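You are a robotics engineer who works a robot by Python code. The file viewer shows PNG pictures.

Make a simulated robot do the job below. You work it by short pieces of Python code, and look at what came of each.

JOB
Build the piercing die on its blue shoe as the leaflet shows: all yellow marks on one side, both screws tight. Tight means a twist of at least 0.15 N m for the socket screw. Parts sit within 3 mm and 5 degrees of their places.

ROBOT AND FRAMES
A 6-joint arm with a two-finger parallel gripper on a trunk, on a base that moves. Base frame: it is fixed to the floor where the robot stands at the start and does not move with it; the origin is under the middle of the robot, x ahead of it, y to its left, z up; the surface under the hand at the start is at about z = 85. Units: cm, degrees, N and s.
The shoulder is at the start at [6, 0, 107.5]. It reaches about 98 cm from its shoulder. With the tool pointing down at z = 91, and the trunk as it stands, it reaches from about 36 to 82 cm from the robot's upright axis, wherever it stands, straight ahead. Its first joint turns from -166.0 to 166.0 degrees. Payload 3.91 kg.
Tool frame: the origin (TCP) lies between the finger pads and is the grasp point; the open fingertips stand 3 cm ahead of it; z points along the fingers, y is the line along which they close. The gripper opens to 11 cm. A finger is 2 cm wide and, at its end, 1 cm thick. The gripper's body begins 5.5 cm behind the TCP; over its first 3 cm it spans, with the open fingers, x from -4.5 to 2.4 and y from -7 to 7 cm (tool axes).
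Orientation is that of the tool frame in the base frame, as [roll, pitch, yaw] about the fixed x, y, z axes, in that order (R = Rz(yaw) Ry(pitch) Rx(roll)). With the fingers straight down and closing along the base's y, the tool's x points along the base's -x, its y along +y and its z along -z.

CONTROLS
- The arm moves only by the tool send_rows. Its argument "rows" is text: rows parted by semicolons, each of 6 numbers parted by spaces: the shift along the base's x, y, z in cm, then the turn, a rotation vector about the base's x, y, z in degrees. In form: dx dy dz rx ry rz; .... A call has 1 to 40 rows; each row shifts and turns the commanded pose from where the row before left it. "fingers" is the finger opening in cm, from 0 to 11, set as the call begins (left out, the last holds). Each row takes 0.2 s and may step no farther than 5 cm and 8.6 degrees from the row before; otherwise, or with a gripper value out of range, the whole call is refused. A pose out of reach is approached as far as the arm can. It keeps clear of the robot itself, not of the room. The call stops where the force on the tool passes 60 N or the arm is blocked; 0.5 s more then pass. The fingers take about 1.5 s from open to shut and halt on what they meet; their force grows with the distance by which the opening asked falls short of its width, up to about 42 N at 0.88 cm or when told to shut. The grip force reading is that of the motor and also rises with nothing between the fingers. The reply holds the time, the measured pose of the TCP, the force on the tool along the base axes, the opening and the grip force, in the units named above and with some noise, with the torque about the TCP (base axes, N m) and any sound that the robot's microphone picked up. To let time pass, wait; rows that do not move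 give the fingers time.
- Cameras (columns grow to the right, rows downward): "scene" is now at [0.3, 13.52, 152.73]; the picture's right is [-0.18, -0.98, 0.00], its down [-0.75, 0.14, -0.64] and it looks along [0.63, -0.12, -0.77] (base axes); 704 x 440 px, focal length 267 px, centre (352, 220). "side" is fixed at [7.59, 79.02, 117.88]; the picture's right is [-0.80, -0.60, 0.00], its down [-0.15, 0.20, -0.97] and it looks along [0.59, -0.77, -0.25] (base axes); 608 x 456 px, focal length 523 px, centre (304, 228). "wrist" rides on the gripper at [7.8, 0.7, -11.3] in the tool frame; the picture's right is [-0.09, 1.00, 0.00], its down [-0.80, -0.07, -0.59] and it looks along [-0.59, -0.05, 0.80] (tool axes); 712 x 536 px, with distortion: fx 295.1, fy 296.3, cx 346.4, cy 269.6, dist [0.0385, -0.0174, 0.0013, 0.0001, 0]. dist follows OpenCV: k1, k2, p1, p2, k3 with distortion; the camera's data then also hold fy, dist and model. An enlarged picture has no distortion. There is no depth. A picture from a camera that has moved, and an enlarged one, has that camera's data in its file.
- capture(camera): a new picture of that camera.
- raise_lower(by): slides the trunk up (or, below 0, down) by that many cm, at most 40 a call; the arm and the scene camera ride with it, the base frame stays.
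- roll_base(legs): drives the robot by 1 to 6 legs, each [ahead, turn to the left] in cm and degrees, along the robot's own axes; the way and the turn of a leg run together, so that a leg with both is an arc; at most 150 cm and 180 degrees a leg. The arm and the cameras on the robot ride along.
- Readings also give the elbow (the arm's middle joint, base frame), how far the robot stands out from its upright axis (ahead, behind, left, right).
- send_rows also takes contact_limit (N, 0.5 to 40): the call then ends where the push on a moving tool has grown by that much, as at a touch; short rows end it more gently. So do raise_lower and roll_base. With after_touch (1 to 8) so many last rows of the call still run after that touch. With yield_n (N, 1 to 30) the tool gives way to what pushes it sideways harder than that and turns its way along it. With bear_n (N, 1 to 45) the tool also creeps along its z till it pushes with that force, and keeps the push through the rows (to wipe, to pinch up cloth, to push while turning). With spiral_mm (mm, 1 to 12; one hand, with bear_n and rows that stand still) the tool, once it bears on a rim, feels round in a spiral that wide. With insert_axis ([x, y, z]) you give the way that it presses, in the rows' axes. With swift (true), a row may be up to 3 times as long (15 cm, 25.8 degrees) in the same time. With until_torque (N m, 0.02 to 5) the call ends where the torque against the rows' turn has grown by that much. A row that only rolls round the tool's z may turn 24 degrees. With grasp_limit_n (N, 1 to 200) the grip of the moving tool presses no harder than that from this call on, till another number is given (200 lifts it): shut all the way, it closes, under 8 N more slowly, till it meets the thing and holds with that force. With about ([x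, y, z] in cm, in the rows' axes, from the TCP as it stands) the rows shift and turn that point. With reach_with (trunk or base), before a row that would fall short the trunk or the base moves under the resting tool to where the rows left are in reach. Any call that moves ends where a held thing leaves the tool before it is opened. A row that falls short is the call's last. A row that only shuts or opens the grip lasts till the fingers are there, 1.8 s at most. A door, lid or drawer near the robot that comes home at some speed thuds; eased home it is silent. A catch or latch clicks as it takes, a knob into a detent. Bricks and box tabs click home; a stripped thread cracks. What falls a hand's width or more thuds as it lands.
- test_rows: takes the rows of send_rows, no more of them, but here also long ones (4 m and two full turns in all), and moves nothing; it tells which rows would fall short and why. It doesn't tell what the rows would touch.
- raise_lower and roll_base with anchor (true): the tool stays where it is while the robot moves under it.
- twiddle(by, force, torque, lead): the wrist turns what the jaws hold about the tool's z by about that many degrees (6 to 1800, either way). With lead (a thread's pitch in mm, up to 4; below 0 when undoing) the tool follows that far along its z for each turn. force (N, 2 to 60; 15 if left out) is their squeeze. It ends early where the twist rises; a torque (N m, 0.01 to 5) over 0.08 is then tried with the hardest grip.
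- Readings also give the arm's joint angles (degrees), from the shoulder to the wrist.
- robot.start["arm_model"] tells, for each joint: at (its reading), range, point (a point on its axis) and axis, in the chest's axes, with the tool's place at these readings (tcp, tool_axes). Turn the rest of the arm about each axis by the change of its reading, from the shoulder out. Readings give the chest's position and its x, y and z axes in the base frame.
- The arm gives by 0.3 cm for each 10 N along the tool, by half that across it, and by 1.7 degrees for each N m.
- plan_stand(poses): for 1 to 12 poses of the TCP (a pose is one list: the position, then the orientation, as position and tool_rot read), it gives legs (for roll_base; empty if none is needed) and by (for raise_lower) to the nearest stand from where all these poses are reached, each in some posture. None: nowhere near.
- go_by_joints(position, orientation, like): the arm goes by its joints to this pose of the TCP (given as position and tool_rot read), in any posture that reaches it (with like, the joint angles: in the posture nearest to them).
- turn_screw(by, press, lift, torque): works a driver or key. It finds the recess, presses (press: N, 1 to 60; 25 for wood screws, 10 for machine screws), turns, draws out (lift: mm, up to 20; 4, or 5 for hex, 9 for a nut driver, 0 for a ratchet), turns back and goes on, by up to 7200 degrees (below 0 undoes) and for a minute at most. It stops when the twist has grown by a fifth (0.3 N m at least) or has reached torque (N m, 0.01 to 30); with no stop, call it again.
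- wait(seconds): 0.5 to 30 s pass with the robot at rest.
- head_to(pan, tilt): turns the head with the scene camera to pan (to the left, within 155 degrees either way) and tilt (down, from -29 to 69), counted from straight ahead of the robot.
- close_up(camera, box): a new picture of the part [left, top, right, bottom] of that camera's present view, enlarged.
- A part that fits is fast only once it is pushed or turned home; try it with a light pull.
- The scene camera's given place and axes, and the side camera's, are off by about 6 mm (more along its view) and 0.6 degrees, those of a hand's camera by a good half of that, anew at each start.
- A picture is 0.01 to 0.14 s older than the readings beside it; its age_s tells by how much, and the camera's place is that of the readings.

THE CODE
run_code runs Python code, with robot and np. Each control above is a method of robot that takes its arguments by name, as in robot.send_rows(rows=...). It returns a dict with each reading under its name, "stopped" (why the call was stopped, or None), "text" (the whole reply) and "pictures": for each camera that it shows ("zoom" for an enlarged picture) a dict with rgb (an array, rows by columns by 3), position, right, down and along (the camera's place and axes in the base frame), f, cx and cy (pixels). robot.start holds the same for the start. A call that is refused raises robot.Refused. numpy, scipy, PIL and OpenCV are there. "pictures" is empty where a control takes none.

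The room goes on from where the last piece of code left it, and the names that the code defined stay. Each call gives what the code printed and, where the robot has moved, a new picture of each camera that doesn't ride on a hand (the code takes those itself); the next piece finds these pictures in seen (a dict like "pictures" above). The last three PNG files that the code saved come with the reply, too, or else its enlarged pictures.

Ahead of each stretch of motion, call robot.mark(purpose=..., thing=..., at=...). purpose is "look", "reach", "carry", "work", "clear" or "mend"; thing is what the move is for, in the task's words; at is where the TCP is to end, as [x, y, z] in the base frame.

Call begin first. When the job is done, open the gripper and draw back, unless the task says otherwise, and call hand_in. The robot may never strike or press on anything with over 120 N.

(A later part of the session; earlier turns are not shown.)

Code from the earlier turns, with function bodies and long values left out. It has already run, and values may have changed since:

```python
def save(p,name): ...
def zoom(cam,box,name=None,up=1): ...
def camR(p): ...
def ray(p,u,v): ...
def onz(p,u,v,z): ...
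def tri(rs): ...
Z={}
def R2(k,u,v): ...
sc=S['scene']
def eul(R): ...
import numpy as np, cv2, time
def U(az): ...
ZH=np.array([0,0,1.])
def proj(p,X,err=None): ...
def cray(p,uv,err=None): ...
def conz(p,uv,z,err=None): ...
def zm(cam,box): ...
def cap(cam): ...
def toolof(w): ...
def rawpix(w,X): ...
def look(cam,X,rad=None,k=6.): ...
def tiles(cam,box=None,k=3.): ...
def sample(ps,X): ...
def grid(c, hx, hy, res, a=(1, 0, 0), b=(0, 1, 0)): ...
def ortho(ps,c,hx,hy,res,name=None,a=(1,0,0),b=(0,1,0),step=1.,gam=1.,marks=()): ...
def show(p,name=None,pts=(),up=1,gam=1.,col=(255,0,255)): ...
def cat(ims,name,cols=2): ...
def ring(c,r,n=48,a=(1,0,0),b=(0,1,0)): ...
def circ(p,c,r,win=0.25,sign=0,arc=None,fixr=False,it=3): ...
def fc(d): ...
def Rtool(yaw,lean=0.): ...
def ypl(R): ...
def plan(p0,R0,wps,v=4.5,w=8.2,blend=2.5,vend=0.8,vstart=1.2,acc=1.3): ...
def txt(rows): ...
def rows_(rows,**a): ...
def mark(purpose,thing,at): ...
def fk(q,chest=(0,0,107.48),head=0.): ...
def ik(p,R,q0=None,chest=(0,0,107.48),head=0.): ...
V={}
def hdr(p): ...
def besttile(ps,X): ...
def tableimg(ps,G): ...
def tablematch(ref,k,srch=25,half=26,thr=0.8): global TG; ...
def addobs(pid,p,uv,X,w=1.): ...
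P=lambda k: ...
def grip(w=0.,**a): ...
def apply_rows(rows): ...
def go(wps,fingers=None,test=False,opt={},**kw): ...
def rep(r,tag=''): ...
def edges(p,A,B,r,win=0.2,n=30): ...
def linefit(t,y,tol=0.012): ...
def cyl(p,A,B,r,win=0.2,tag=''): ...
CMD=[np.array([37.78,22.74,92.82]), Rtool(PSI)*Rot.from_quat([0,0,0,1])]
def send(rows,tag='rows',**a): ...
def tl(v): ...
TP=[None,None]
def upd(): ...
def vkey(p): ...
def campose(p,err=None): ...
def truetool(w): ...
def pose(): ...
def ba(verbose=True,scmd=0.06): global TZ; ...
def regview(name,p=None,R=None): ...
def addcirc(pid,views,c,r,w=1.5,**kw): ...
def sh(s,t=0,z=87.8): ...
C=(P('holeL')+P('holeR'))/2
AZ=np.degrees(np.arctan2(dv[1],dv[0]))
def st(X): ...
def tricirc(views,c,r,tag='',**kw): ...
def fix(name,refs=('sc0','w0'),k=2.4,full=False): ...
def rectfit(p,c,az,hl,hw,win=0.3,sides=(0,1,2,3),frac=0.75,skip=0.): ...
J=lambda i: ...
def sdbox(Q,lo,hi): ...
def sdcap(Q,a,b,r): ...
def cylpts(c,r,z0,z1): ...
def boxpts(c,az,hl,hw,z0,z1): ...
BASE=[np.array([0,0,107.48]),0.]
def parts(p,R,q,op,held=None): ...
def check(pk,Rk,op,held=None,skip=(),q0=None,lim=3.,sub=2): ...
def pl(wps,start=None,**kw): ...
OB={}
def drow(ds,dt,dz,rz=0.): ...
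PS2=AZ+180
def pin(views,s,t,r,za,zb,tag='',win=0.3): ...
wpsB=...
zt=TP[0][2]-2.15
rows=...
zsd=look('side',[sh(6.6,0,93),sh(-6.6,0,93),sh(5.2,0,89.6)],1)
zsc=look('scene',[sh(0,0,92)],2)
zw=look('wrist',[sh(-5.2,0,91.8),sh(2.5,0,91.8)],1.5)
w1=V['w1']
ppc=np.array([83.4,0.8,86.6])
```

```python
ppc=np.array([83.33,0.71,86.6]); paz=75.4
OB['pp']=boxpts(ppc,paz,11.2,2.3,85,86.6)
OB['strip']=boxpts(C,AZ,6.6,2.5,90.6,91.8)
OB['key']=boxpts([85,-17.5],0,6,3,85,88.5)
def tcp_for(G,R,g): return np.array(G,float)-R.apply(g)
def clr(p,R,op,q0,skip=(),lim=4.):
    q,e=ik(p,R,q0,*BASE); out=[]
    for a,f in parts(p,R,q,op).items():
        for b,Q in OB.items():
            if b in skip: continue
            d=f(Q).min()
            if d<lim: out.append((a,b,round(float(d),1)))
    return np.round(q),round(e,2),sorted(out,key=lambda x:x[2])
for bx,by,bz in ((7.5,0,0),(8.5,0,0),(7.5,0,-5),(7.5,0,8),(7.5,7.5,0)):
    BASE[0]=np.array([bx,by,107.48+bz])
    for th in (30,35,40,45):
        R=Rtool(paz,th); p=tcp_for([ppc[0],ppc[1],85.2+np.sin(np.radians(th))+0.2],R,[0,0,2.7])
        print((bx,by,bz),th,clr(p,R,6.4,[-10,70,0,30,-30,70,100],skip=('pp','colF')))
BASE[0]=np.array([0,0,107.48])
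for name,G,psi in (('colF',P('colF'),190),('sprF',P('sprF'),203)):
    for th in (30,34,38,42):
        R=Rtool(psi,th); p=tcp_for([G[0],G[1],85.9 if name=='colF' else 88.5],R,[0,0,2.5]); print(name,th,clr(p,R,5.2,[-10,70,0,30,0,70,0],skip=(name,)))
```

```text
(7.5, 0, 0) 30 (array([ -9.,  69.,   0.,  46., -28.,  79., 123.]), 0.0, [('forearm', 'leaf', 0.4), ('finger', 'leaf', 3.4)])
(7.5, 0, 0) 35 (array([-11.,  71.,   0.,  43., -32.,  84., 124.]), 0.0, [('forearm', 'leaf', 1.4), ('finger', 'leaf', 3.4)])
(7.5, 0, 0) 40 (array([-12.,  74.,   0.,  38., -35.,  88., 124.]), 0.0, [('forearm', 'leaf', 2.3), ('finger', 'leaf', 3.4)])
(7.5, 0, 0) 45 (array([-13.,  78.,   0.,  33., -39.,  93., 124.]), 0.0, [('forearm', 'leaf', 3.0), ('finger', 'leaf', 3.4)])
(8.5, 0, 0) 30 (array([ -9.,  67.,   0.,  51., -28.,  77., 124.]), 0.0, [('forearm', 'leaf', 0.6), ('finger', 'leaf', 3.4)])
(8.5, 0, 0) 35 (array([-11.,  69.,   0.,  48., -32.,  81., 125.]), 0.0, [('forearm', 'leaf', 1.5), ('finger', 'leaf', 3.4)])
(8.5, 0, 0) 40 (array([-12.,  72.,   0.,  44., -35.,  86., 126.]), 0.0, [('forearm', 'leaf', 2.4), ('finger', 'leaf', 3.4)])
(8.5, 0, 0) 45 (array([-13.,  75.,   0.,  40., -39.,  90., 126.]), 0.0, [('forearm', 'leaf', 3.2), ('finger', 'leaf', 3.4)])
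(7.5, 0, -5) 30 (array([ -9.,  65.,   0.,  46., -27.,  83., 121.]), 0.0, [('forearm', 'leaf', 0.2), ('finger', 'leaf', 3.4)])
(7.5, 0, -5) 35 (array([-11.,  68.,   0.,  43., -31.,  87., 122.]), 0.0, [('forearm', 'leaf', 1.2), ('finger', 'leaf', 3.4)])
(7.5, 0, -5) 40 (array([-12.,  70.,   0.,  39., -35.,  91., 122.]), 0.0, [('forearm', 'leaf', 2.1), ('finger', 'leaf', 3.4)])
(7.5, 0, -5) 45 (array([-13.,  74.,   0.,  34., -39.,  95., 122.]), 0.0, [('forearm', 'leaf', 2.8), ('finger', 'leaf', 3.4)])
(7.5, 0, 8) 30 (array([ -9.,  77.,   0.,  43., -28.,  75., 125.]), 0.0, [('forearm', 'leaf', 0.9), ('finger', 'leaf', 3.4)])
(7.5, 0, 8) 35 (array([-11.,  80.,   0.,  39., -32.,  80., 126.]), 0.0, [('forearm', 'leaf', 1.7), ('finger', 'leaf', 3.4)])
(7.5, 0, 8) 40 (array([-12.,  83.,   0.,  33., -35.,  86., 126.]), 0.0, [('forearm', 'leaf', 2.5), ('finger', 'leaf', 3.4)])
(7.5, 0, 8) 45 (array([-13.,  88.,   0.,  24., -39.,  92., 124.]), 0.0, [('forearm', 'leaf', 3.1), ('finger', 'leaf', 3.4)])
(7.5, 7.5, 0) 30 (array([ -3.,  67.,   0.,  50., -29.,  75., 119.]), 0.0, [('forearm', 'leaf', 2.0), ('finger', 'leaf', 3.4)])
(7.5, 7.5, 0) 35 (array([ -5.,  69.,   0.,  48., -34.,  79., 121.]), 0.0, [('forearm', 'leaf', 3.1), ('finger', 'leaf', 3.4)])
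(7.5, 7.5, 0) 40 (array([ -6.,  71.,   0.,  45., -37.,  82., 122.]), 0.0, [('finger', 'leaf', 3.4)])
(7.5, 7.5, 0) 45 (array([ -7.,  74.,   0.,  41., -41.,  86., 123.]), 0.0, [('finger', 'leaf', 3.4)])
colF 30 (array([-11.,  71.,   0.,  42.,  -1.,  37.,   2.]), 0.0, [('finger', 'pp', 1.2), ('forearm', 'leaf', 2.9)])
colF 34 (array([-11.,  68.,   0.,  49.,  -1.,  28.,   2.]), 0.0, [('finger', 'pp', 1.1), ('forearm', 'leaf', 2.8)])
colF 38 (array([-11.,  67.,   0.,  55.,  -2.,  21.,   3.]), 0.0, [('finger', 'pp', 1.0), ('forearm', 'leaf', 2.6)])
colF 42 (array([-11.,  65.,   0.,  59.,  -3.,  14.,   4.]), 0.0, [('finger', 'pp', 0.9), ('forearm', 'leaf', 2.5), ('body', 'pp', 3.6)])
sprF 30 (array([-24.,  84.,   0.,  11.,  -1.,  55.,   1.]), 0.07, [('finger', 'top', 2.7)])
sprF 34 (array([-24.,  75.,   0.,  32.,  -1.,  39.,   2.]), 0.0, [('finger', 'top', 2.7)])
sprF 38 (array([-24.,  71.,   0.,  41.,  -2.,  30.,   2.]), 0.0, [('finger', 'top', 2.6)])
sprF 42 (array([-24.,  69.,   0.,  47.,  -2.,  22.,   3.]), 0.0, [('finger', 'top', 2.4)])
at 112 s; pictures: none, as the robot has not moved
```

```python
for k in ('colN','colF','sprN','sprF'): print(k,P(k))
ims=[]
for k,zt,vs in (('colN',86.5,('w0','sc0','sd0')),('colF',86.5,('w2','sc0','sd0')),('sprN',90,('w6','sc0','sd0')),('sprF',90,('w1','sc0','sd0'))):
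    c=P(k); c[2]=zt
    for v in vs:
        t=besttile(V[v],c)
        if t: print(k,v,fc(circ(t[1],c,0.97)),fc(circ(t[1],c,1.7,win=0.3)))
        ims.append(ortho(V[v],c,2.5,2.5,0.016,gam=0.55,marks=[(c,0.97),(c,1.7)]))
cat(ims,'a.png',3)
```

```text
colN [36.313 -2.884 86.509]
colF [90.448 16.209 86.477]
sprN [36.593  7.582 90.014]
sprF [87.219 36.27  89.929]
colN w0 [36.283 -2.879 86.5  ] r1.015 n90 e0.004 [36.286 -2.9   86.5  ] r1.769 n59 e0.010
colN sc0 [36.293 -2.873 86.5  ] r1.015 n72 e0.009 [36.305 -2.878 86.5  ] r1.759 n74 e0.010
colN sd0 [36.231 -2.682 86.5  ] r0.900 n56 e0.011 [36.286 -2.844 86.5  ] r1.740 n48 e0.010
colF sc0 [90.4   16.233 86.5  ] r0.896 n57 e0.012 [90.388 16.234 86.5  ] r1.790 n53 e0.012
colF sd0 [90.27  16.423 86.5  ] r0.897 n40 e0.010 [90.382 16.317 86.5  ] r1.810 n53 e0.012
sprN w6 [36.698  7.614 90.   ] r0.957 n90 e0.004 [36.659  7.609 90.   ] r1.616 n75 e0.008
sprN sc0 [36.581  7.606 90.   ] r0.956 n78 e0.010 [36.587  7.608 90.   ] r1.618 n69 e0.011
sprN sd0 [36.528  7.828 90.   ] r0.955 n50 e0.011 [36.601  7.625 90.   ] r1.554 n61 e0.011
sprF sc0 [87.109 36.271 90.   ] r0.931 n56 e0.011 [87.111 36.275 90.   ] r1.615 n64 e0.012
sprF sd0 [87.001 36.398 90.   ] r0.893 n57 e0.013 [87.074 36.343 90.   ] r1.628 n59 e0.012
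at 112 s; pictures: a.png
```

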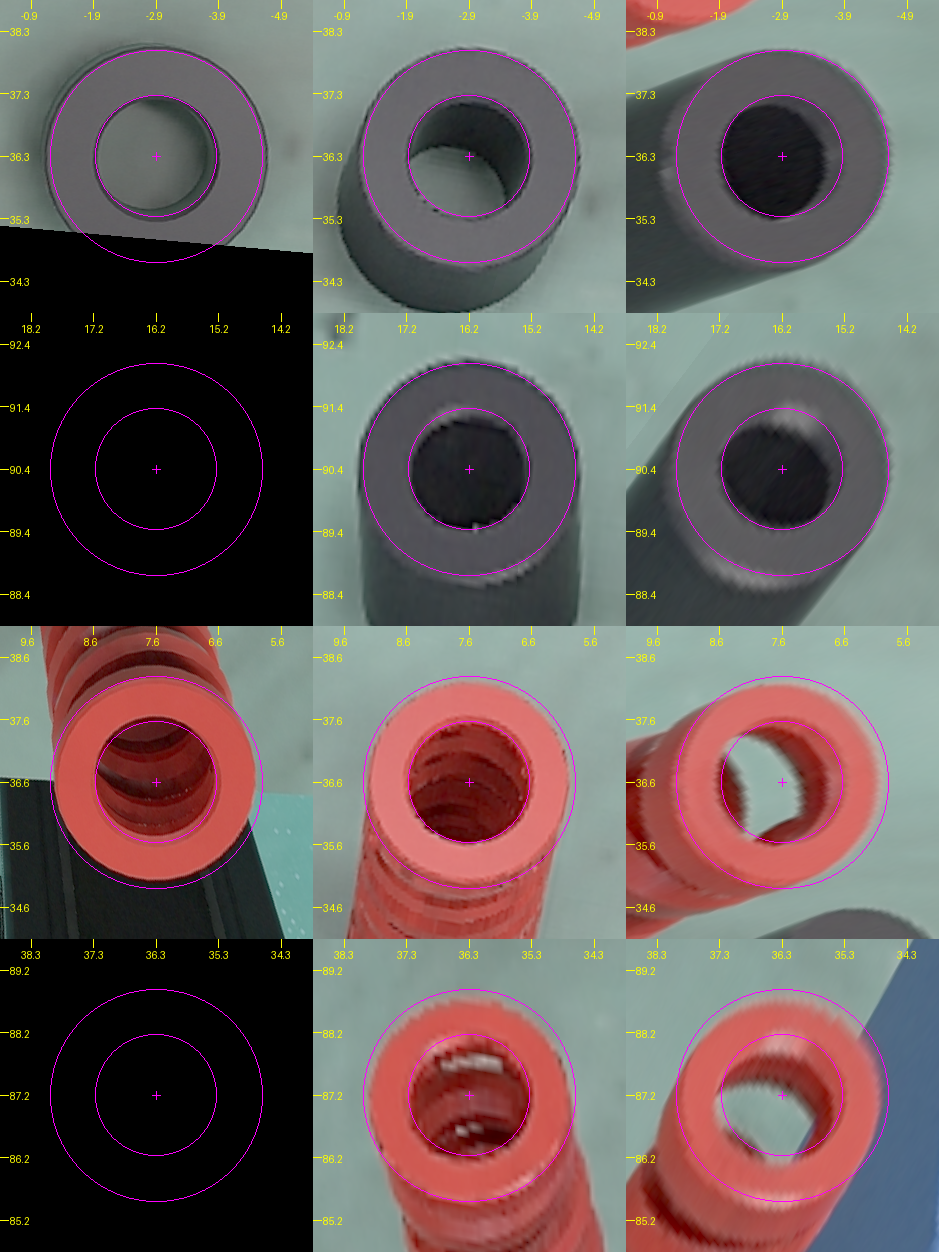

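```python
colN=np.array([36.29,-2.878,86.5]); colF=np.array([90.40,16.23,86.5]); sprN=np.array([36.59,7.607,90.]); sprF=np.array([87.13,36.28,90.])
def at(G,R,g): return (tcp_for(G,R,g),R)
def sdcyl(Q,c,ax,r,h0,h1):
    d=Q-c; a=d@ax; rr=np.linalg.norm(d-a[:,None]*ax,axis=1); e=np.c_[np.maximum(h0-a,a-h1),rr-r]
    return np.linalg.norm(np.maximum(e,0),axis=1)+np.minimum(e.max(1),0)
gc=np.array([0.1,0,2.2]); RC=Rtool(PS2,40); upC=RC.inv().apply(ZH)
c=CMD[0]
wpsA=[([c[0],c[1],97.0],Rtool(PS2)),(sh(-1,-9,97.5),Rtool(PS2,4)),at(colN+[0,0,5.5],RC,gc),at(colN,RC,gc)]
q=check(*pl(wpsA,blend=1.5,vend=0.5,acc=1.),6.4,skip=('colN',))
wpsB=[at(colN+[0,0,4],RC,gc),at(sh(-12,-4,102.3),RC,gc),at(sh(-9.2,0,102.6),RC,gc),at(sh(-9.2,0,101.6),RC,gc)]
hc=lambda Q:sdcyl(Q,gc,upC,1.8,-1.5,0)
q=check(*pl(wpsB,start=at(colN,RC,gc),blend=1.2,vend=0.3,acc=0.8),3.6,held=hc,q0=q,skip=('colN',))
q=check(*pl([at(sh(-9.2,0,89.3),RC,gc)],start=wpsB[-1]),5.0,q0=q,skip=('colN',))
rows,_,_=plan(CMD[0],CMD[1],wpsA+wpsB,blend=0.5); print(robot.test_rows(rows=txt(rows[:40]))['text'])
```

```text
rows 16 ik err 0.00 q min [ -33.   13.    0.   96.    0.   26. -171.] max [ 33.  37.   0. 145.  66.  49. -43.] max step [10.  5.  0.  9. 14.  7. 21.]
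   [(('finger', 'strip'), (0.66, 0.0)), (('finger', 'die'), (1.04, 0.0)), (('finger', 'sprN'), (1.67, 10.5)), (('finger', 'shoe'), (2.6, 0.0)), (('finger', 'spacers'), (2.97, 0.0))]
rows 13 ik err 0.00 q min [  -6.   12.    0.  121.   61.   42. -171.] max [  33.   30.    0.  144.   66.   46. -115.] max step [7. 4. 0. 4. 3. 2. 8.]
   [(('held', 'pilR'), (0.58, 13.0)), (('finger', 'pilR'), (1.28, 13.0))]
rows 6 ik err 0.00 q min [  -6.   18.    0.  121.   61.   37. -142.] max [  -6.   33.    0.  123.   82.   43. -116.] max step [0. 4. 0. 1. 6. 2. 7.]
   [(('finger', 'shoe'), (0.31, 6.0)), (('box', 'pilR'), (0.82, 6.0)), (('finger', 'die'), (1.25, 5.5)), (('finger', 'strip'), (1.26, 4.0)), (('finger', 'spacers'), (1.35, 5.5)), (('finger', 'pilR'), (1.63, 6.0)), (('body', 'pilR'), (2.16, 4.5))]
every row is in reach
at 112 s; pictures: scene, side
```

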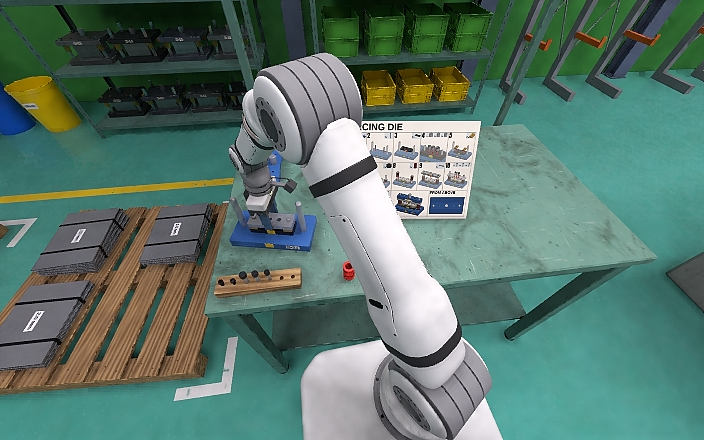

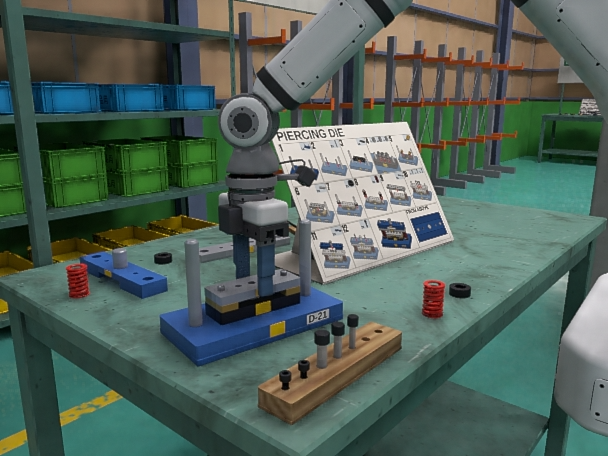

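```python
g1=np.array([-0.1,0,2.1]); R1p=Rtool(228,-32); R1s=Rtool(248,-32); up1=R1p.inv().apply(ZH)
c=CMD[0]
wpsA=[([c[0],c[1],97.0],Rtool(PS2)),(sh(-1,-9,97.8),Rtool(PS2-3,-3)),at(colN+[1.5,3,8.5],Rtool(232,-27),g1),at(colN+[0,0,3.5],R1p,g1),at(colN,R1p,g1)]
q=check(*pl(wpsA,blend=1.5,vend=0.5,acc=1.),6.4,skip=('colN',))
wpsB=[at(colN+[0,0,7],R1p,g1),at(sh(0,-9,102.6),Rtool(243,-32),g1),at(sh(9.2,0,102.6),R1s,g1),at(sh(9.2,0,101.6),R1s,g1)]
hc=lambda Q:sdcyl(Q,g1,up1,1.8,-1.5,0)
q=check(*pl(wpsB,start=at(colN,R1p,g1),blend=1.2,vend=0.3,acc=0.8),3.6,held=hc,q0=q,skip=('colN',))
q=check(*pl([at(sh(9.2,0,89.3),R1s,g1)],start=wpsB[-1]),4.8,q0=q,skip=('colN',))
R2p=Rtool(178,40); R2s=Rtool(245,40)
wpsC=[at(sh(12.7,0.4,93),R1s,g1),at(sh(12,8,97),Rtool(235,-18),g1),at(colF+[-4,4,7],Rtool(182,35),gc),at(colF+[0,0,3.5],R2p,gc),at(colF,R2p,gc)]
q=check(*pl(wpsC,start=at(sh(9.2,0,89.3),R1s,g1),blend=1.5,vend=0.5,acc=1.),5.2,q0=q,skip=('colN','colF'))
wpsD=[at(colF+[0,0,4],R2p,gc),at([84,25,101],Rtool(195,40),gc),at([74,27,103],Rtool(230,40),gc),at(sh(-8,6,102.8),R2s,gc),at(sh(-9.2,0,102.6),R2s,gc),at(sh(-9.2,0,101.6),R2s,gc)]
q=check(*pl(wpsD,start=at(colF,R2p,gc),blend=1.5,vend=0.3,acc=.8),3.6,q0=q,skip=('colN','colF'),held=lambda Q:sdcyl(Q,gc,upC,1.8,-1.5,0))
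q=check(*pl([at(sh(-9.2,0,89.3),R2s,gc)],start=wpsD[-1]),4.8,q0=q,skip=('colN',))
```

```text
rows 15 ik err 0.00 q min [-35.  18.   0.  96. -27.  46. -45.] max [ -9.  37.   0. 131.   0.  55. -15.] max step [5. 5. 0. 5. 4. 3. 6.]
   [(('finger', 'strip'), (0.66, 0.0)), (('finger', 'die'), (1.04, 0.0)), (('body', 'sprN'), (1.91, 15.0)), (('finger', 'shoe'), (2.6, 0.0)), (('finger', 'spacers'), (2.97, 0.0)), (('finger', 'sprN'), (2.98, 15.0))]
rows 18 ik err 0.00 q min [-41.  21.   0.  41. -27.  47. -29.] max [ -9.  60.   0. 131. -11. 108. -15.] max step [ 5.  6.  0. 11.  3.  5.  3.]
   [(('held', 'pilL'), (0.58, 18.0)), (('finger', 'pilL'), (1.25, 18.0)), (('body', 'sprN'), (1.91, 0.0))]
rows 6 ik err 0.00 q min [-40.  60.   0.  41. -15.  95. -29.] max [-40.  67.   0.  47. -14. 108. -26.] max step [0. 2. 0. 2. 0. 4. 1.]
   [(('finger', 'shoe'), (0.34, 6.0)), (('finger', 'strip'), (0.92, 4.0)), (('finger', 'die'), (0.92, 5.5)), (('body', 'pilL'), (1.02, 5.0)), (('finger', 'spacers'), (1.02, 5.5)), (('finger', 'pilL'), (1.51, 6.0)), (('finger', 'dowL'), (2.74, 4.5))]
rows 19 ik err 0.32 q min [-41.  57.   0.  11. -27.  22. -28.] max [-13.  78.   0.  60.  -6. 112.  37.] max step [ 3. 12.  0. 23.  6. 17.  8.]
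   [(('finger', 'shoe'), (0.33, 0.0)), (('body', 'pilL'), (1.02, 0.0)), (('finger', 'die'), (1.03, 0.0)), (('finger', 'spacers'), (1.12, 0.0)), (('finger', 'pp'), (1.33, 19.0)), (('finger', 'pilL'), (1.5, 3.5)), (('finger', 'strip'), (1.56, 0.0)), (('finger', 'dowL'), (2.87, 0.0))]
rows 19 ik err 0.00 q min [ -18.   16.    0.   54.  -27.   22. -113.] max [ -6.  67.   0. 124.  67.  39.  37.] max step [ 2.  4.  0.  8. 15.  4. 20.]
   [(('held', 'pilR'), (0.58, 19.0)), (('finger', 'pilR'), (1.27, 19.0)), (('finger', 'pp'), (2.04, 0.0))]
rows 6 ik err 0.00 q min [  -8.   16.    0.  124.   67.   33. -145.] max [  -8.   31.    0.  127.   94.   36. -113.] max step [0. 4. 0. 1. 8. 1. 9.]
   [(('finger', 'shoe'), (0.33, 6.0)), (('box', 'pilR'), (0.79, 5.5)), (('finger', 'die'), (0.83, 5.5)), (('finger', 'strip'), (0.84, 4.0)), (('finger', 'spacers'), (0.93, 5.5)), (('finger', 'pilR'), (1.5, 1.0)), (('body', 'pilR'), (2.14, 5.5)), (('finger', 'dowR'), (2.64, 4.0))]
at 112 s; pictures: none, as the robot has not moved
```

```python
mark('clear','stripper plate',sh(0,0,97))
send([[0,0,0.35,0,0,0],[0,0,0,0,0,0]],fingers=6.2)
mark('reach','black collar',at(colN,R1p,g1)[0])
go(wpsA,blend=1.5,vend=0.5,acc=1.)
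p,R=upd(); zb=look('wrist',colN,2.6); d=circ(zb,colN,1.0,win=0.3); d2=circ(zb,colN,1.77,win=0.3); rel=R.inv().apply(d2['c']-p); print(fc(d),fc(d2),rel)
cat([show(zb,gam=0.6),show(look('side',[colN,p],4))],'a.png')
```

```text
rows2 t112.3 p [55.44 27.46 93.87] off [ 0.02 -0.02  0.12] ypl [254.14  -0.08  -0.02] F [0.4, 0.5, -0.8] T [0.02, -0.03, -0.01] open 6.17 gf 0.0 stop None []
go15 t116.0 p [36.88 -2.24 88.56] off [-0.1  -0.13  0.22] ypl [228.13 -32.02  -0.06] F [-0.8, -0.1, -0.3] T [0.0, -0.01, -0.02] open 6.17 gf 0.1 stop None []
[36.327 -2.879 86.5  ] r1.015 n90 e0.002 [36.332 -2.902 86.5  ] r1.766 n77 e0.009 [-0.366 -0.03   2.202]
at 116 s; pictures: scene, side, a.png
```

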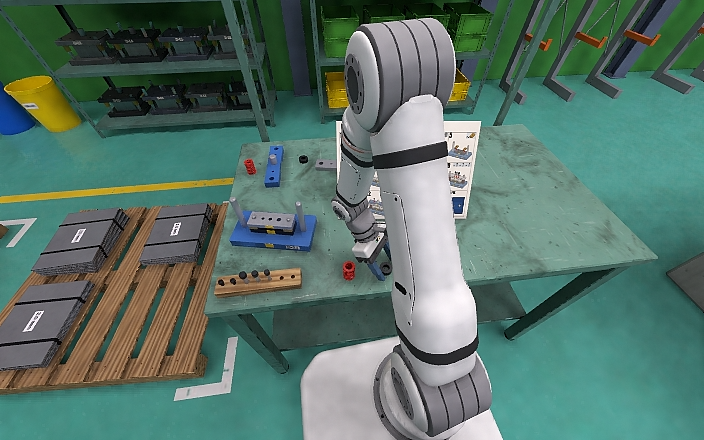

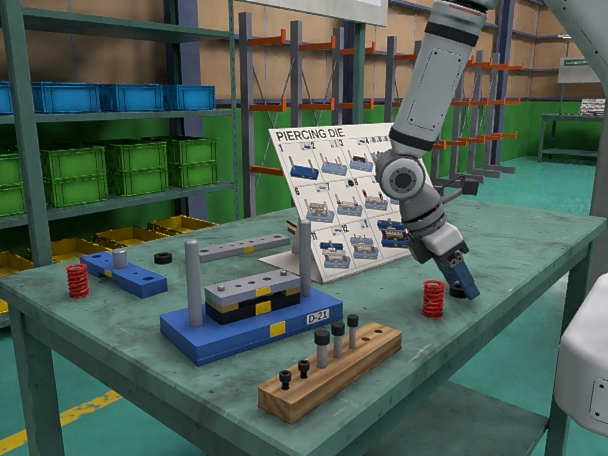

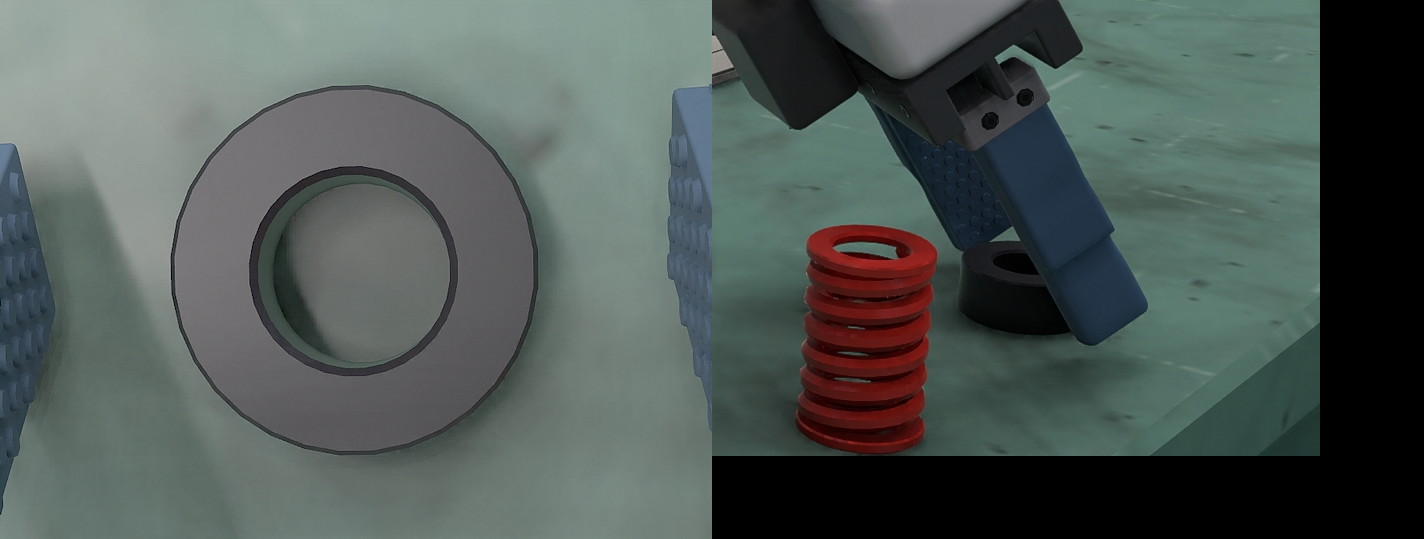

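```python
grip(0.)
g1=np.array([-0.33,0,2.15]); R1s=Rtool(256,-32)
mark('carry','black collar',at(sh(9.2,0,89.3),R1s,g1)[0])
c=CMD[0]
wpsB=[(c+[0,0,7],R1p),at(sh(0,-9,102.6),Rtool(248,-32),g1),at(sh(9.2,0,102.6),R1s,g1),at(sh(9.2,0,101.6),R1s,g1)]
go(wpsB,blend=1.2,vend=0.3,acc=0.8)
fix('w15')
G=tl(g1); print('G',st(G))
zw=look('wrist',G,2.4); zsd=look('side',[G,sh(9.2,0,97)],2); zsc=look('scene',[G],2)
cat([show(z,gam=0.7) for z in (zw,zsd,zsc)],'a.png')
tricirc([zw,zsd],G,1.015,'collar'); tricirc([zw],G,1.77,'collar')
cyl(zsd,G-[0,0,0.5],G-[0,0,1.3],1.8)
```

```text
grip t116.9 p [36.9  -2.24 88.58] off [-0.08 -0.13  0.24] ypl [228.13 -32.05  -0.04] F [-0.4, -0.8, 1.4] T [0.0, -0.03, -0.01] open 3.48 gf 41.8 stop None ['mean force: [-0.16, -0.14, 0.37]']
go18 t120.9 p [ 58.24  36.99 103.76] off [ 0.04 -0.15  0.16] ypl [256.2  -32.1   -0.01] F [0.0, -0.2, -0.9] T [0.03, 0.0, 0.01] open 3.46 gf 41.5 stop None []
sc0 w15 63 matches; shift [0.121 0.018 0.   ] sd [0.023 0.024 0.   ]
w0 w15 63 matches; shift [0.103 0.017 0.   ] sd [0.025 0.017 0.   ]
fix [-0.081 -0.021 -0.038 -0.015  0.029 -0.02 ] true-cmd [-0.044 -0.177  0.121] ypl [256.18 -32.12   0.02]
G [  9.016   0.006 101.724]
    wrist [  9.016   0.054 101.724] r0.969 n69
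    side [  8.937   0.248 101.724] r0.991 n44
collar shoe coords [  9.021   0.053 101.775] [0.004, 0.004]
    wrist [  9.03    0.009 101.724] r1.774 n77
 side dir [-0.65 -0.76  0.  ] offA 0.063 offB 0.123 r 1.865 n 14
at 121 s; pictures: scene, side, a.png
```

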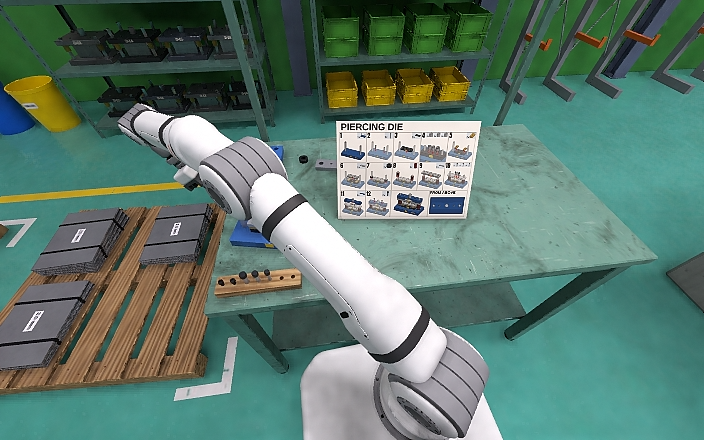

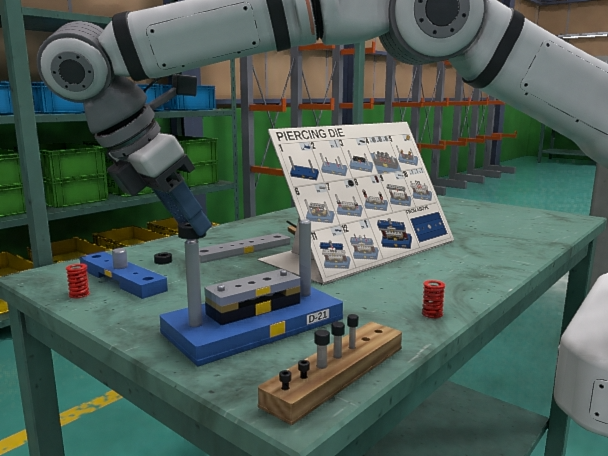

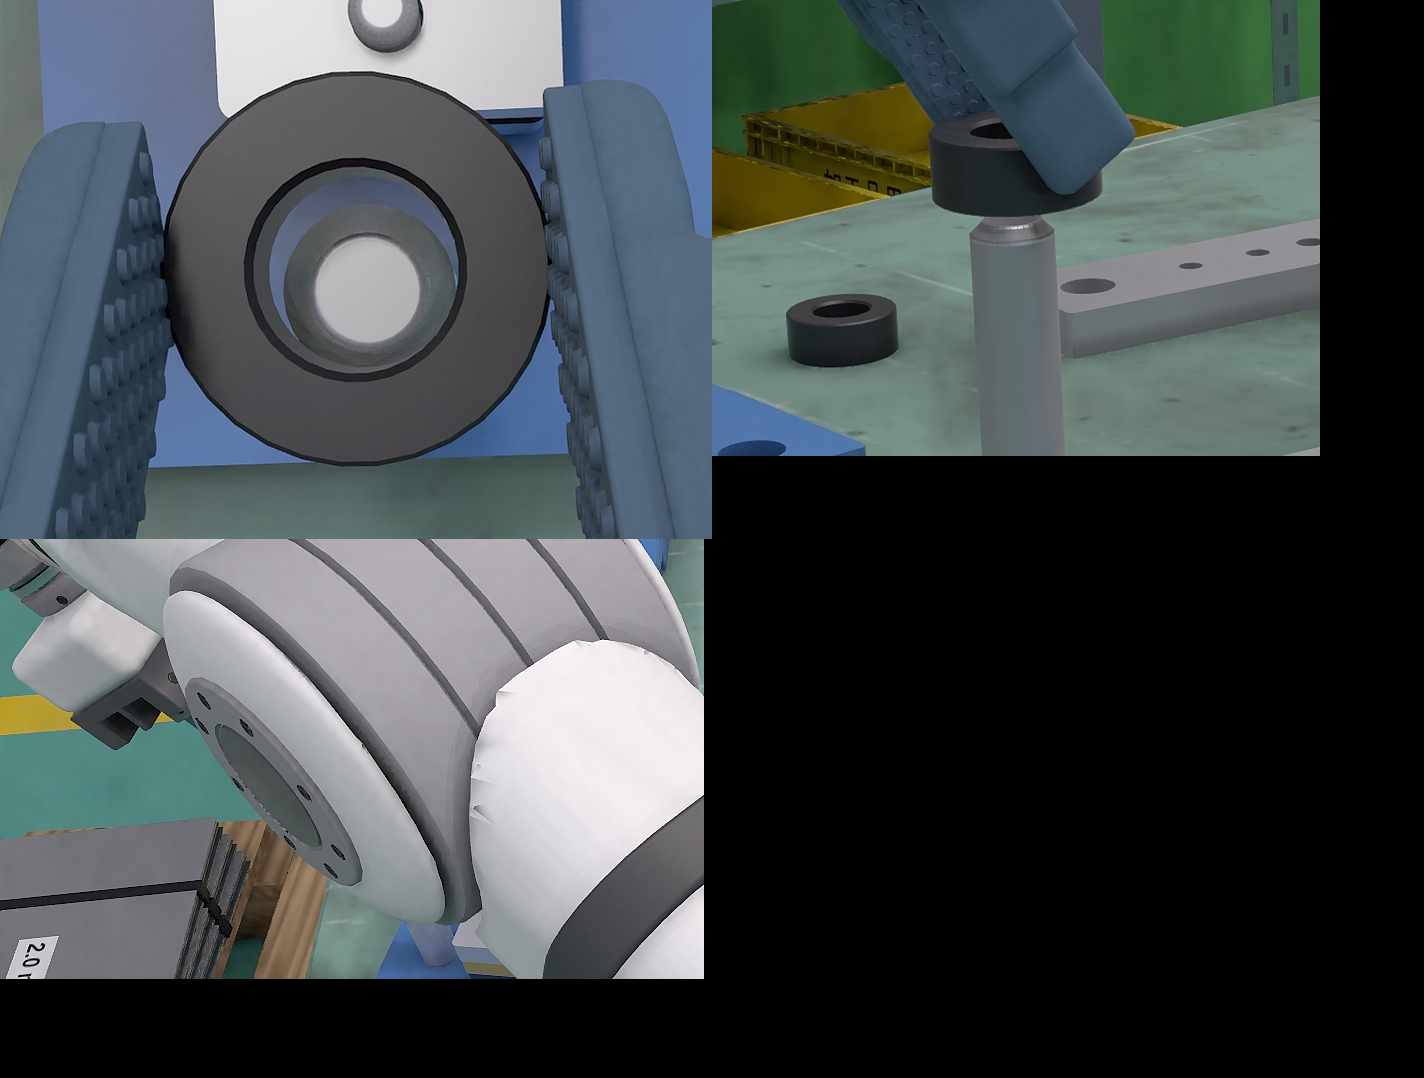

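```python
rows=[drow(0.16,-0.02,-0.25),drow(0,0,-0.4)]+[drow(0,0,-0.5)]*23+[drow(0,0,-0.2)]*2
r=send(rows,contact_limit=10)
upd(); G=tl(g1); print('G',st(G))
cat([show(look('side',[G,sh(9.2,0,100)],3),gam=0.7),show(look('wrist',G,3),gam=0.7)],'a.png')
```

```text
rows27 t126.7 p [58.26 37.21 91.41] off [ 0.05 -0.09  0.36] ypl [256.22 -32.13  -0.05] F [-0.9, -4.2, 5.5] T [-0.09, 0.04, 0.02] open 3.46 gf 42.2 stop None []
G [ 9.283  0.054 89.413]
at 127 s; pictures: scene, side, a.png
```

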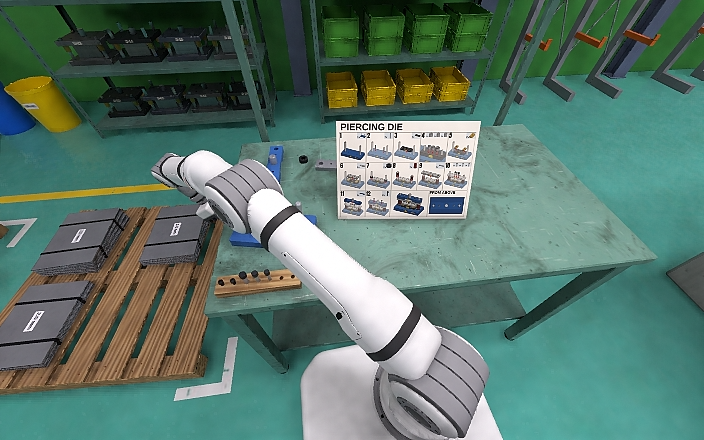

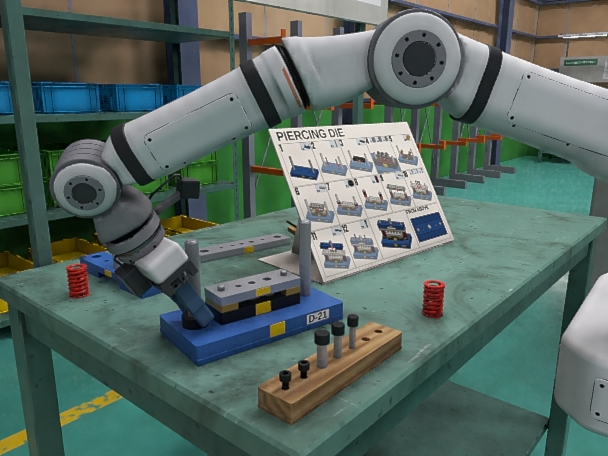

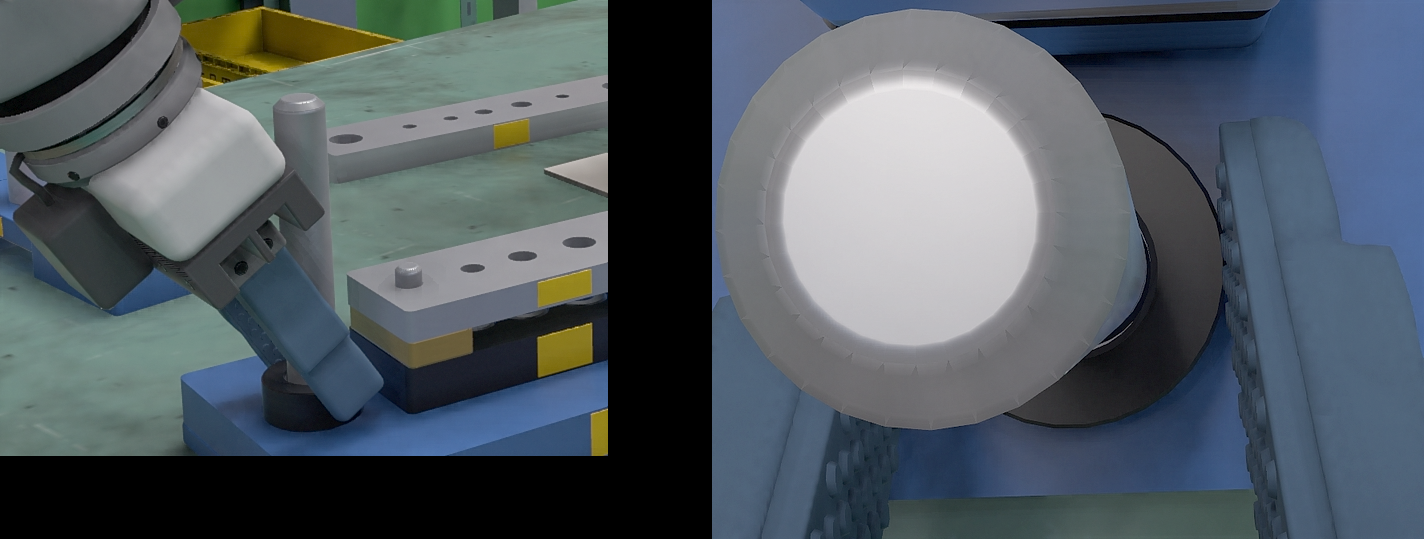

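```python
mark('clear','black collar',at(sh(12.9,0.1,93.5),R1s,g1)[0])
send([drow(-0.05,0,0.3),[0,0,0,0,0,0]],fingers=5.2)
OB['colL']=cylpts(sh(9.2),1.8,87.8,89.3); OB.pop('colN')
wpsC=[at(sh(13.0,0.1,93.5),R1s,g1),at([66,39.5,97],Rtool(238,-12),g1),at([80,26,95.5],Rtool(192,30),gc),at(colF+[0,0,3.5],R2p,gc),at(colF+[0,0,0.05],R2p,gc)]
q=check(*pl(wpsC,blend=1.5,vend=0.4,acc=0.9),5.2,skip=('colF',))
go(wpsC,blend=1.5,vend=0.4,acc=0.9,test=True);
```

```text
rows2 t127.5 p [58.21 37.32 91.66] off [0.01 0.06 0.31] ypl [256.23 -32.1   -0.11] F [0.3, -0.7, -0.5] T [-0.01, 0.02, 0.0] open 5.25 gf 0.1 stop None []
rows 21 ik err 0.00 q min [-42.  50.   0.  26. -27.  22. -33.] max [-13.  70.   0.  68.  -3. 104.  37.] max step [ 2.  5.  0. 12.  5. 10.  7.]
   [(('finger', 'shoe'), (0.48, 0.0)), (('finger', 'colL'), (0.84, 0.0)), (('body', 'pilL'), (0.98, 0.0)), (('finger', 'die'), (1.08, 0.0)), (('finger', 'spacers'), (1.18, 0.0)), (('finger', 'pp'), (1.36, 21.0)), (('finger', 'strip'), (1.56, 0.0)), (('finger', 'pilL'), (1.66, 1.5)), (('finger', 'top'), (2.86, 16.0))]
21 rows; every row is in reach
at 128 s; pictures: scene, side
```

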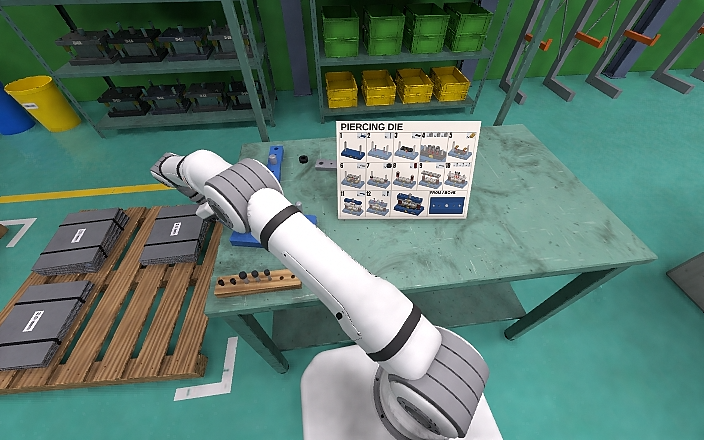

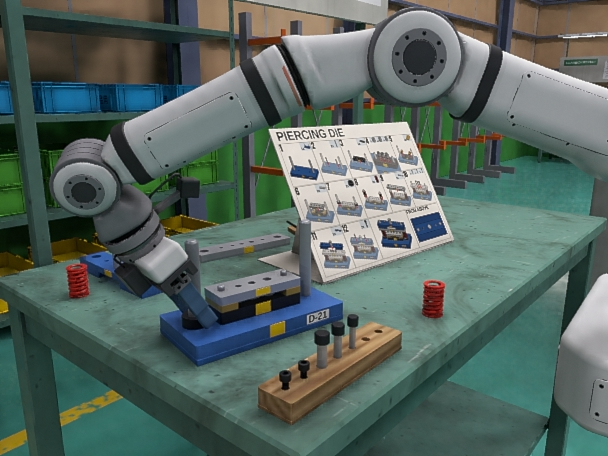

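```python
mark('reach','second black collar',at(colF,R2p,gc)[0])
go(wpsC,blend=1.5,vend=0.4,acc=0.9)
fix('w16',refs=('sc0',))
print('colF in tool',TP[1].inv().apply(colF-TP[0]),'low corner',tl([1,0,3]))
zb=look('wrist',colF,2.6); 
cat([show(zb,None,[ring(colF,1.77)],gam=0.6),show(look('side',[colF,TP[0]],4)),show(cap('wrist'))],'a.png')
```

```text
go21 t132.1 p [88.93 16.17 88.32] off [-0.13 -0.11  0.02] ypl [178.06  39.72   0.04] F [-0.1, -0.3, -0.3] T [0.03, 0.01, 0.0] open 5.25 gf 0.0 stop None []
sc0 w16 17 matches; shift [ 0.073 -0.062  0.   ] sd [0.023 0.017 0.   ]
fix [-0.021  0.054 -0.024 -0.009 -0.015  0.006] true-cmd [-0.147 -0.058 -0.001] ypl [178.07  39.73   0.03]
colF in tool [0.007 0.058 2.334] low corner [90.061 16.184 85.353]
at 132 s; pictures: scene, side, a.png
```

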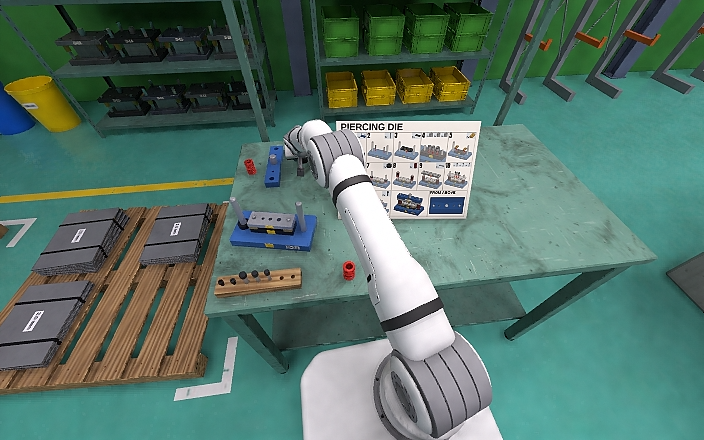

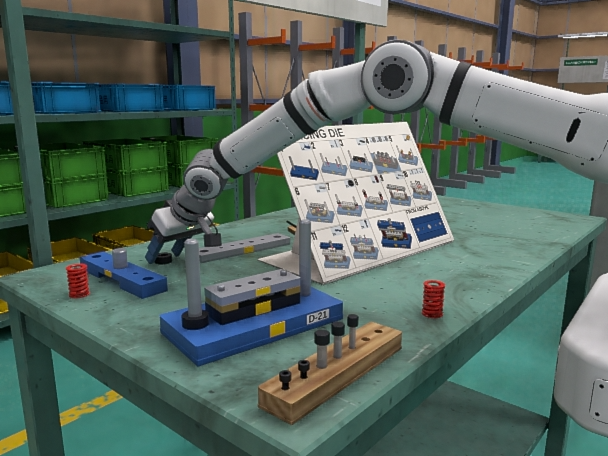

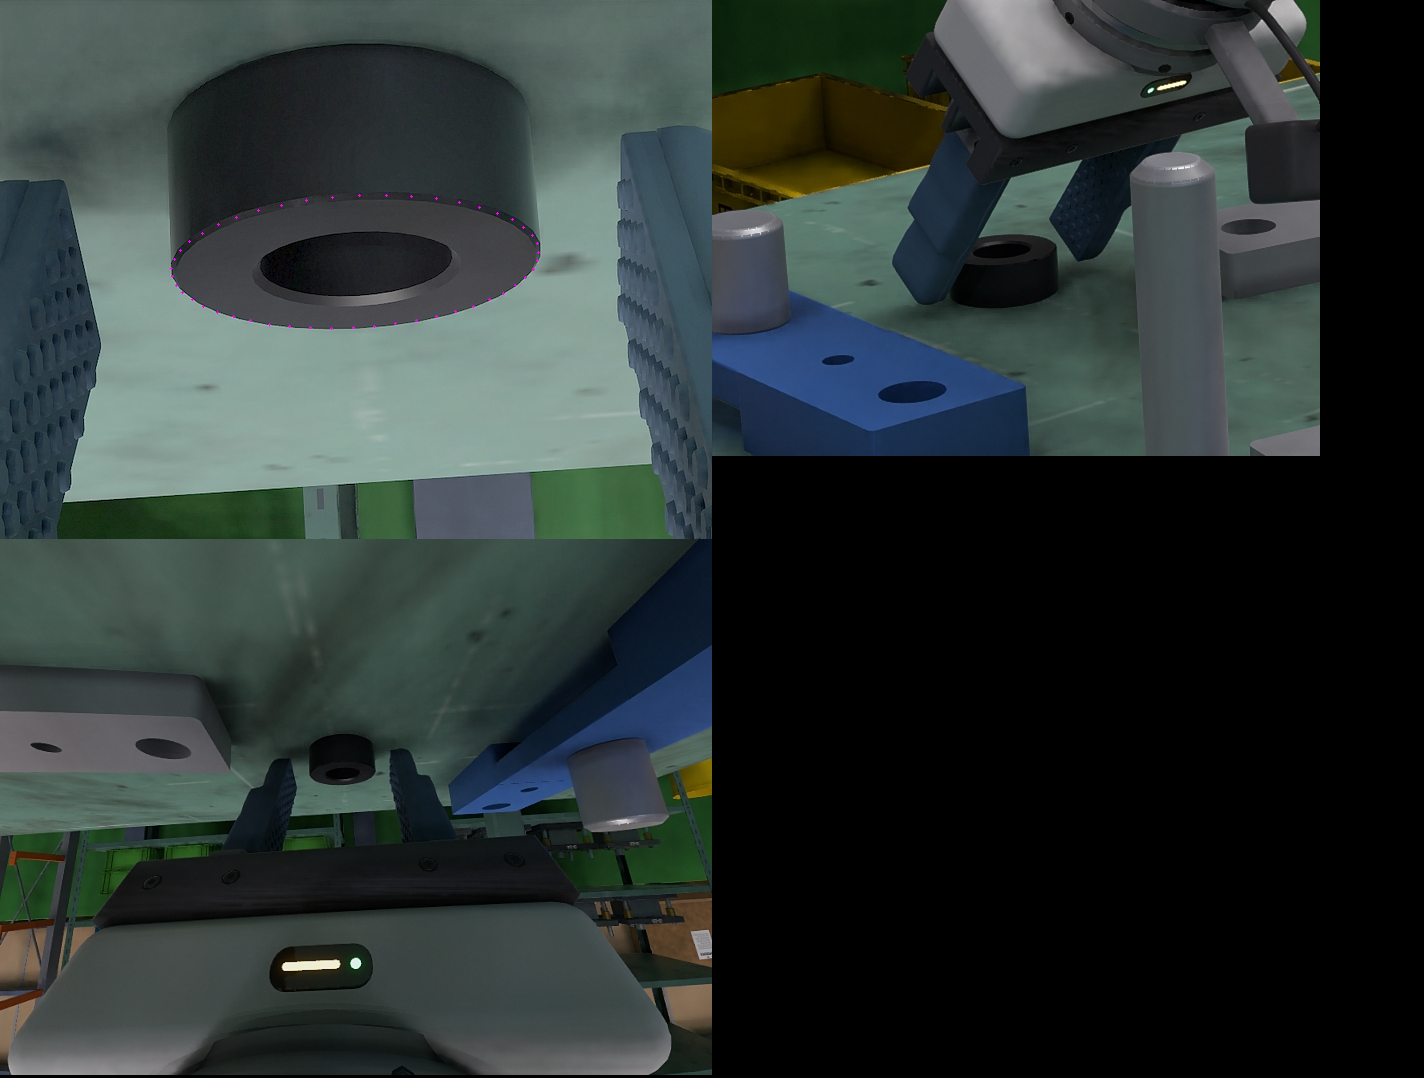

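```python
grip(0.)
gc=np.array([0.0,0,2.33]); R2s=Rtool(248,40.3); c=CMD[0]
wpsD=[(c+[0,0,4],R2p),at([84,25,101],Rtool(197,40),gc),at([74,27,103],Rtool(232,40),gc),at(sh(-8,6,102.8),R2s,gc),at(sh(-9.2,0,102.6),R2s,gc),at(sh(-9.2,0,101.6),R2s,gc)]
q=check(*pl(wpsD,blend=1.5,vend=0.3,acc=.8,w=7),3.6,skip=('colF',),held=lambda Q:sdcyl(Q,gc,upC,1.8,-1.5,0))
mark('carry','second black collar',at(sh(-9.2,0,89.3),R2s,gc)[0])
go(wpsD,blend=1.5,vend=0.3,acc=0.8,w=7)
fix('w17')
G=tl(gc); print('G',st(G))
zw=look('wrist',[G,sh(-9.2,0,98)],2.4); zsd=look('side',[G,sh(-9.2,0,97)],2); zsc=look('scene',[G],2)
cat([show(z,None,[ring(G,1.77)],gam=0.7) for z in (zw,zsd,zsc)],'a.png')
tricirc([zw,zsd,zsc],G,1.77,'collar')
cyl(zsd,G-[0,0,0.5],G-[0,0,1.3],1.8)
```

```text
grip t133.1 p [88.89 16.22 88.32] off [-0.17 -0.06  0.02] ypl [178.12  40.14  -0.04] F [0.4, 0.1, 0.3] T [-0.02, 0.02, 0.03] open 3.51 gf 42.1 stop None ['mean force: [-0.07, -0.02, -0.08]']
rows 20 ik err 0.00 q min [ -18.   16.    0.   54.  -27.   22. -114.] max [ -6.  67.   0. 123.  66.  41.  37.] max step [ 2.  4.  0.  8. 12.  4. 17.]
   [(('held', 'pilR'), (0.58, 20.0)), (('finger', 'pilR'), (1.31, 20.0)), (('finger', 'pp'), (2.05, 0.0))]
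go20 t137.5 p [ 52.4   16.96 103.35] off [ 0.04 -0.26 -0.02] ypl [247.83  39.91   0.17] F [-0.2, -0.9, -0.4] T [-0.01, 0.03, -0.01] open 3.51 gf 41.8 stop None []
sc0 w17 68 matches; shift [-0.01  -0.265  0.   ] sd [0.082 0.071 0.   ]
w0 w17 56 matches; shift [ 0.036 -0.225  0.   ] sd [0.052 0.052 0.   ]
fix [-0.062  0.122 -0.002  0.069 -0.072  0.109] true-cmd [-0.045 -0.125 -0.002] ypl [247.94  40.01   0.13]
G [ -9.34   -0.01  101.589]
    wrist [ -9.28    0.005 101.589] r1.739 n65
 side dir [-0.8 -0.6  0. ] offA 0.025 offB 0.033 r 1.876 n 10
at 137 s; pictures: scene, side, a.png
```

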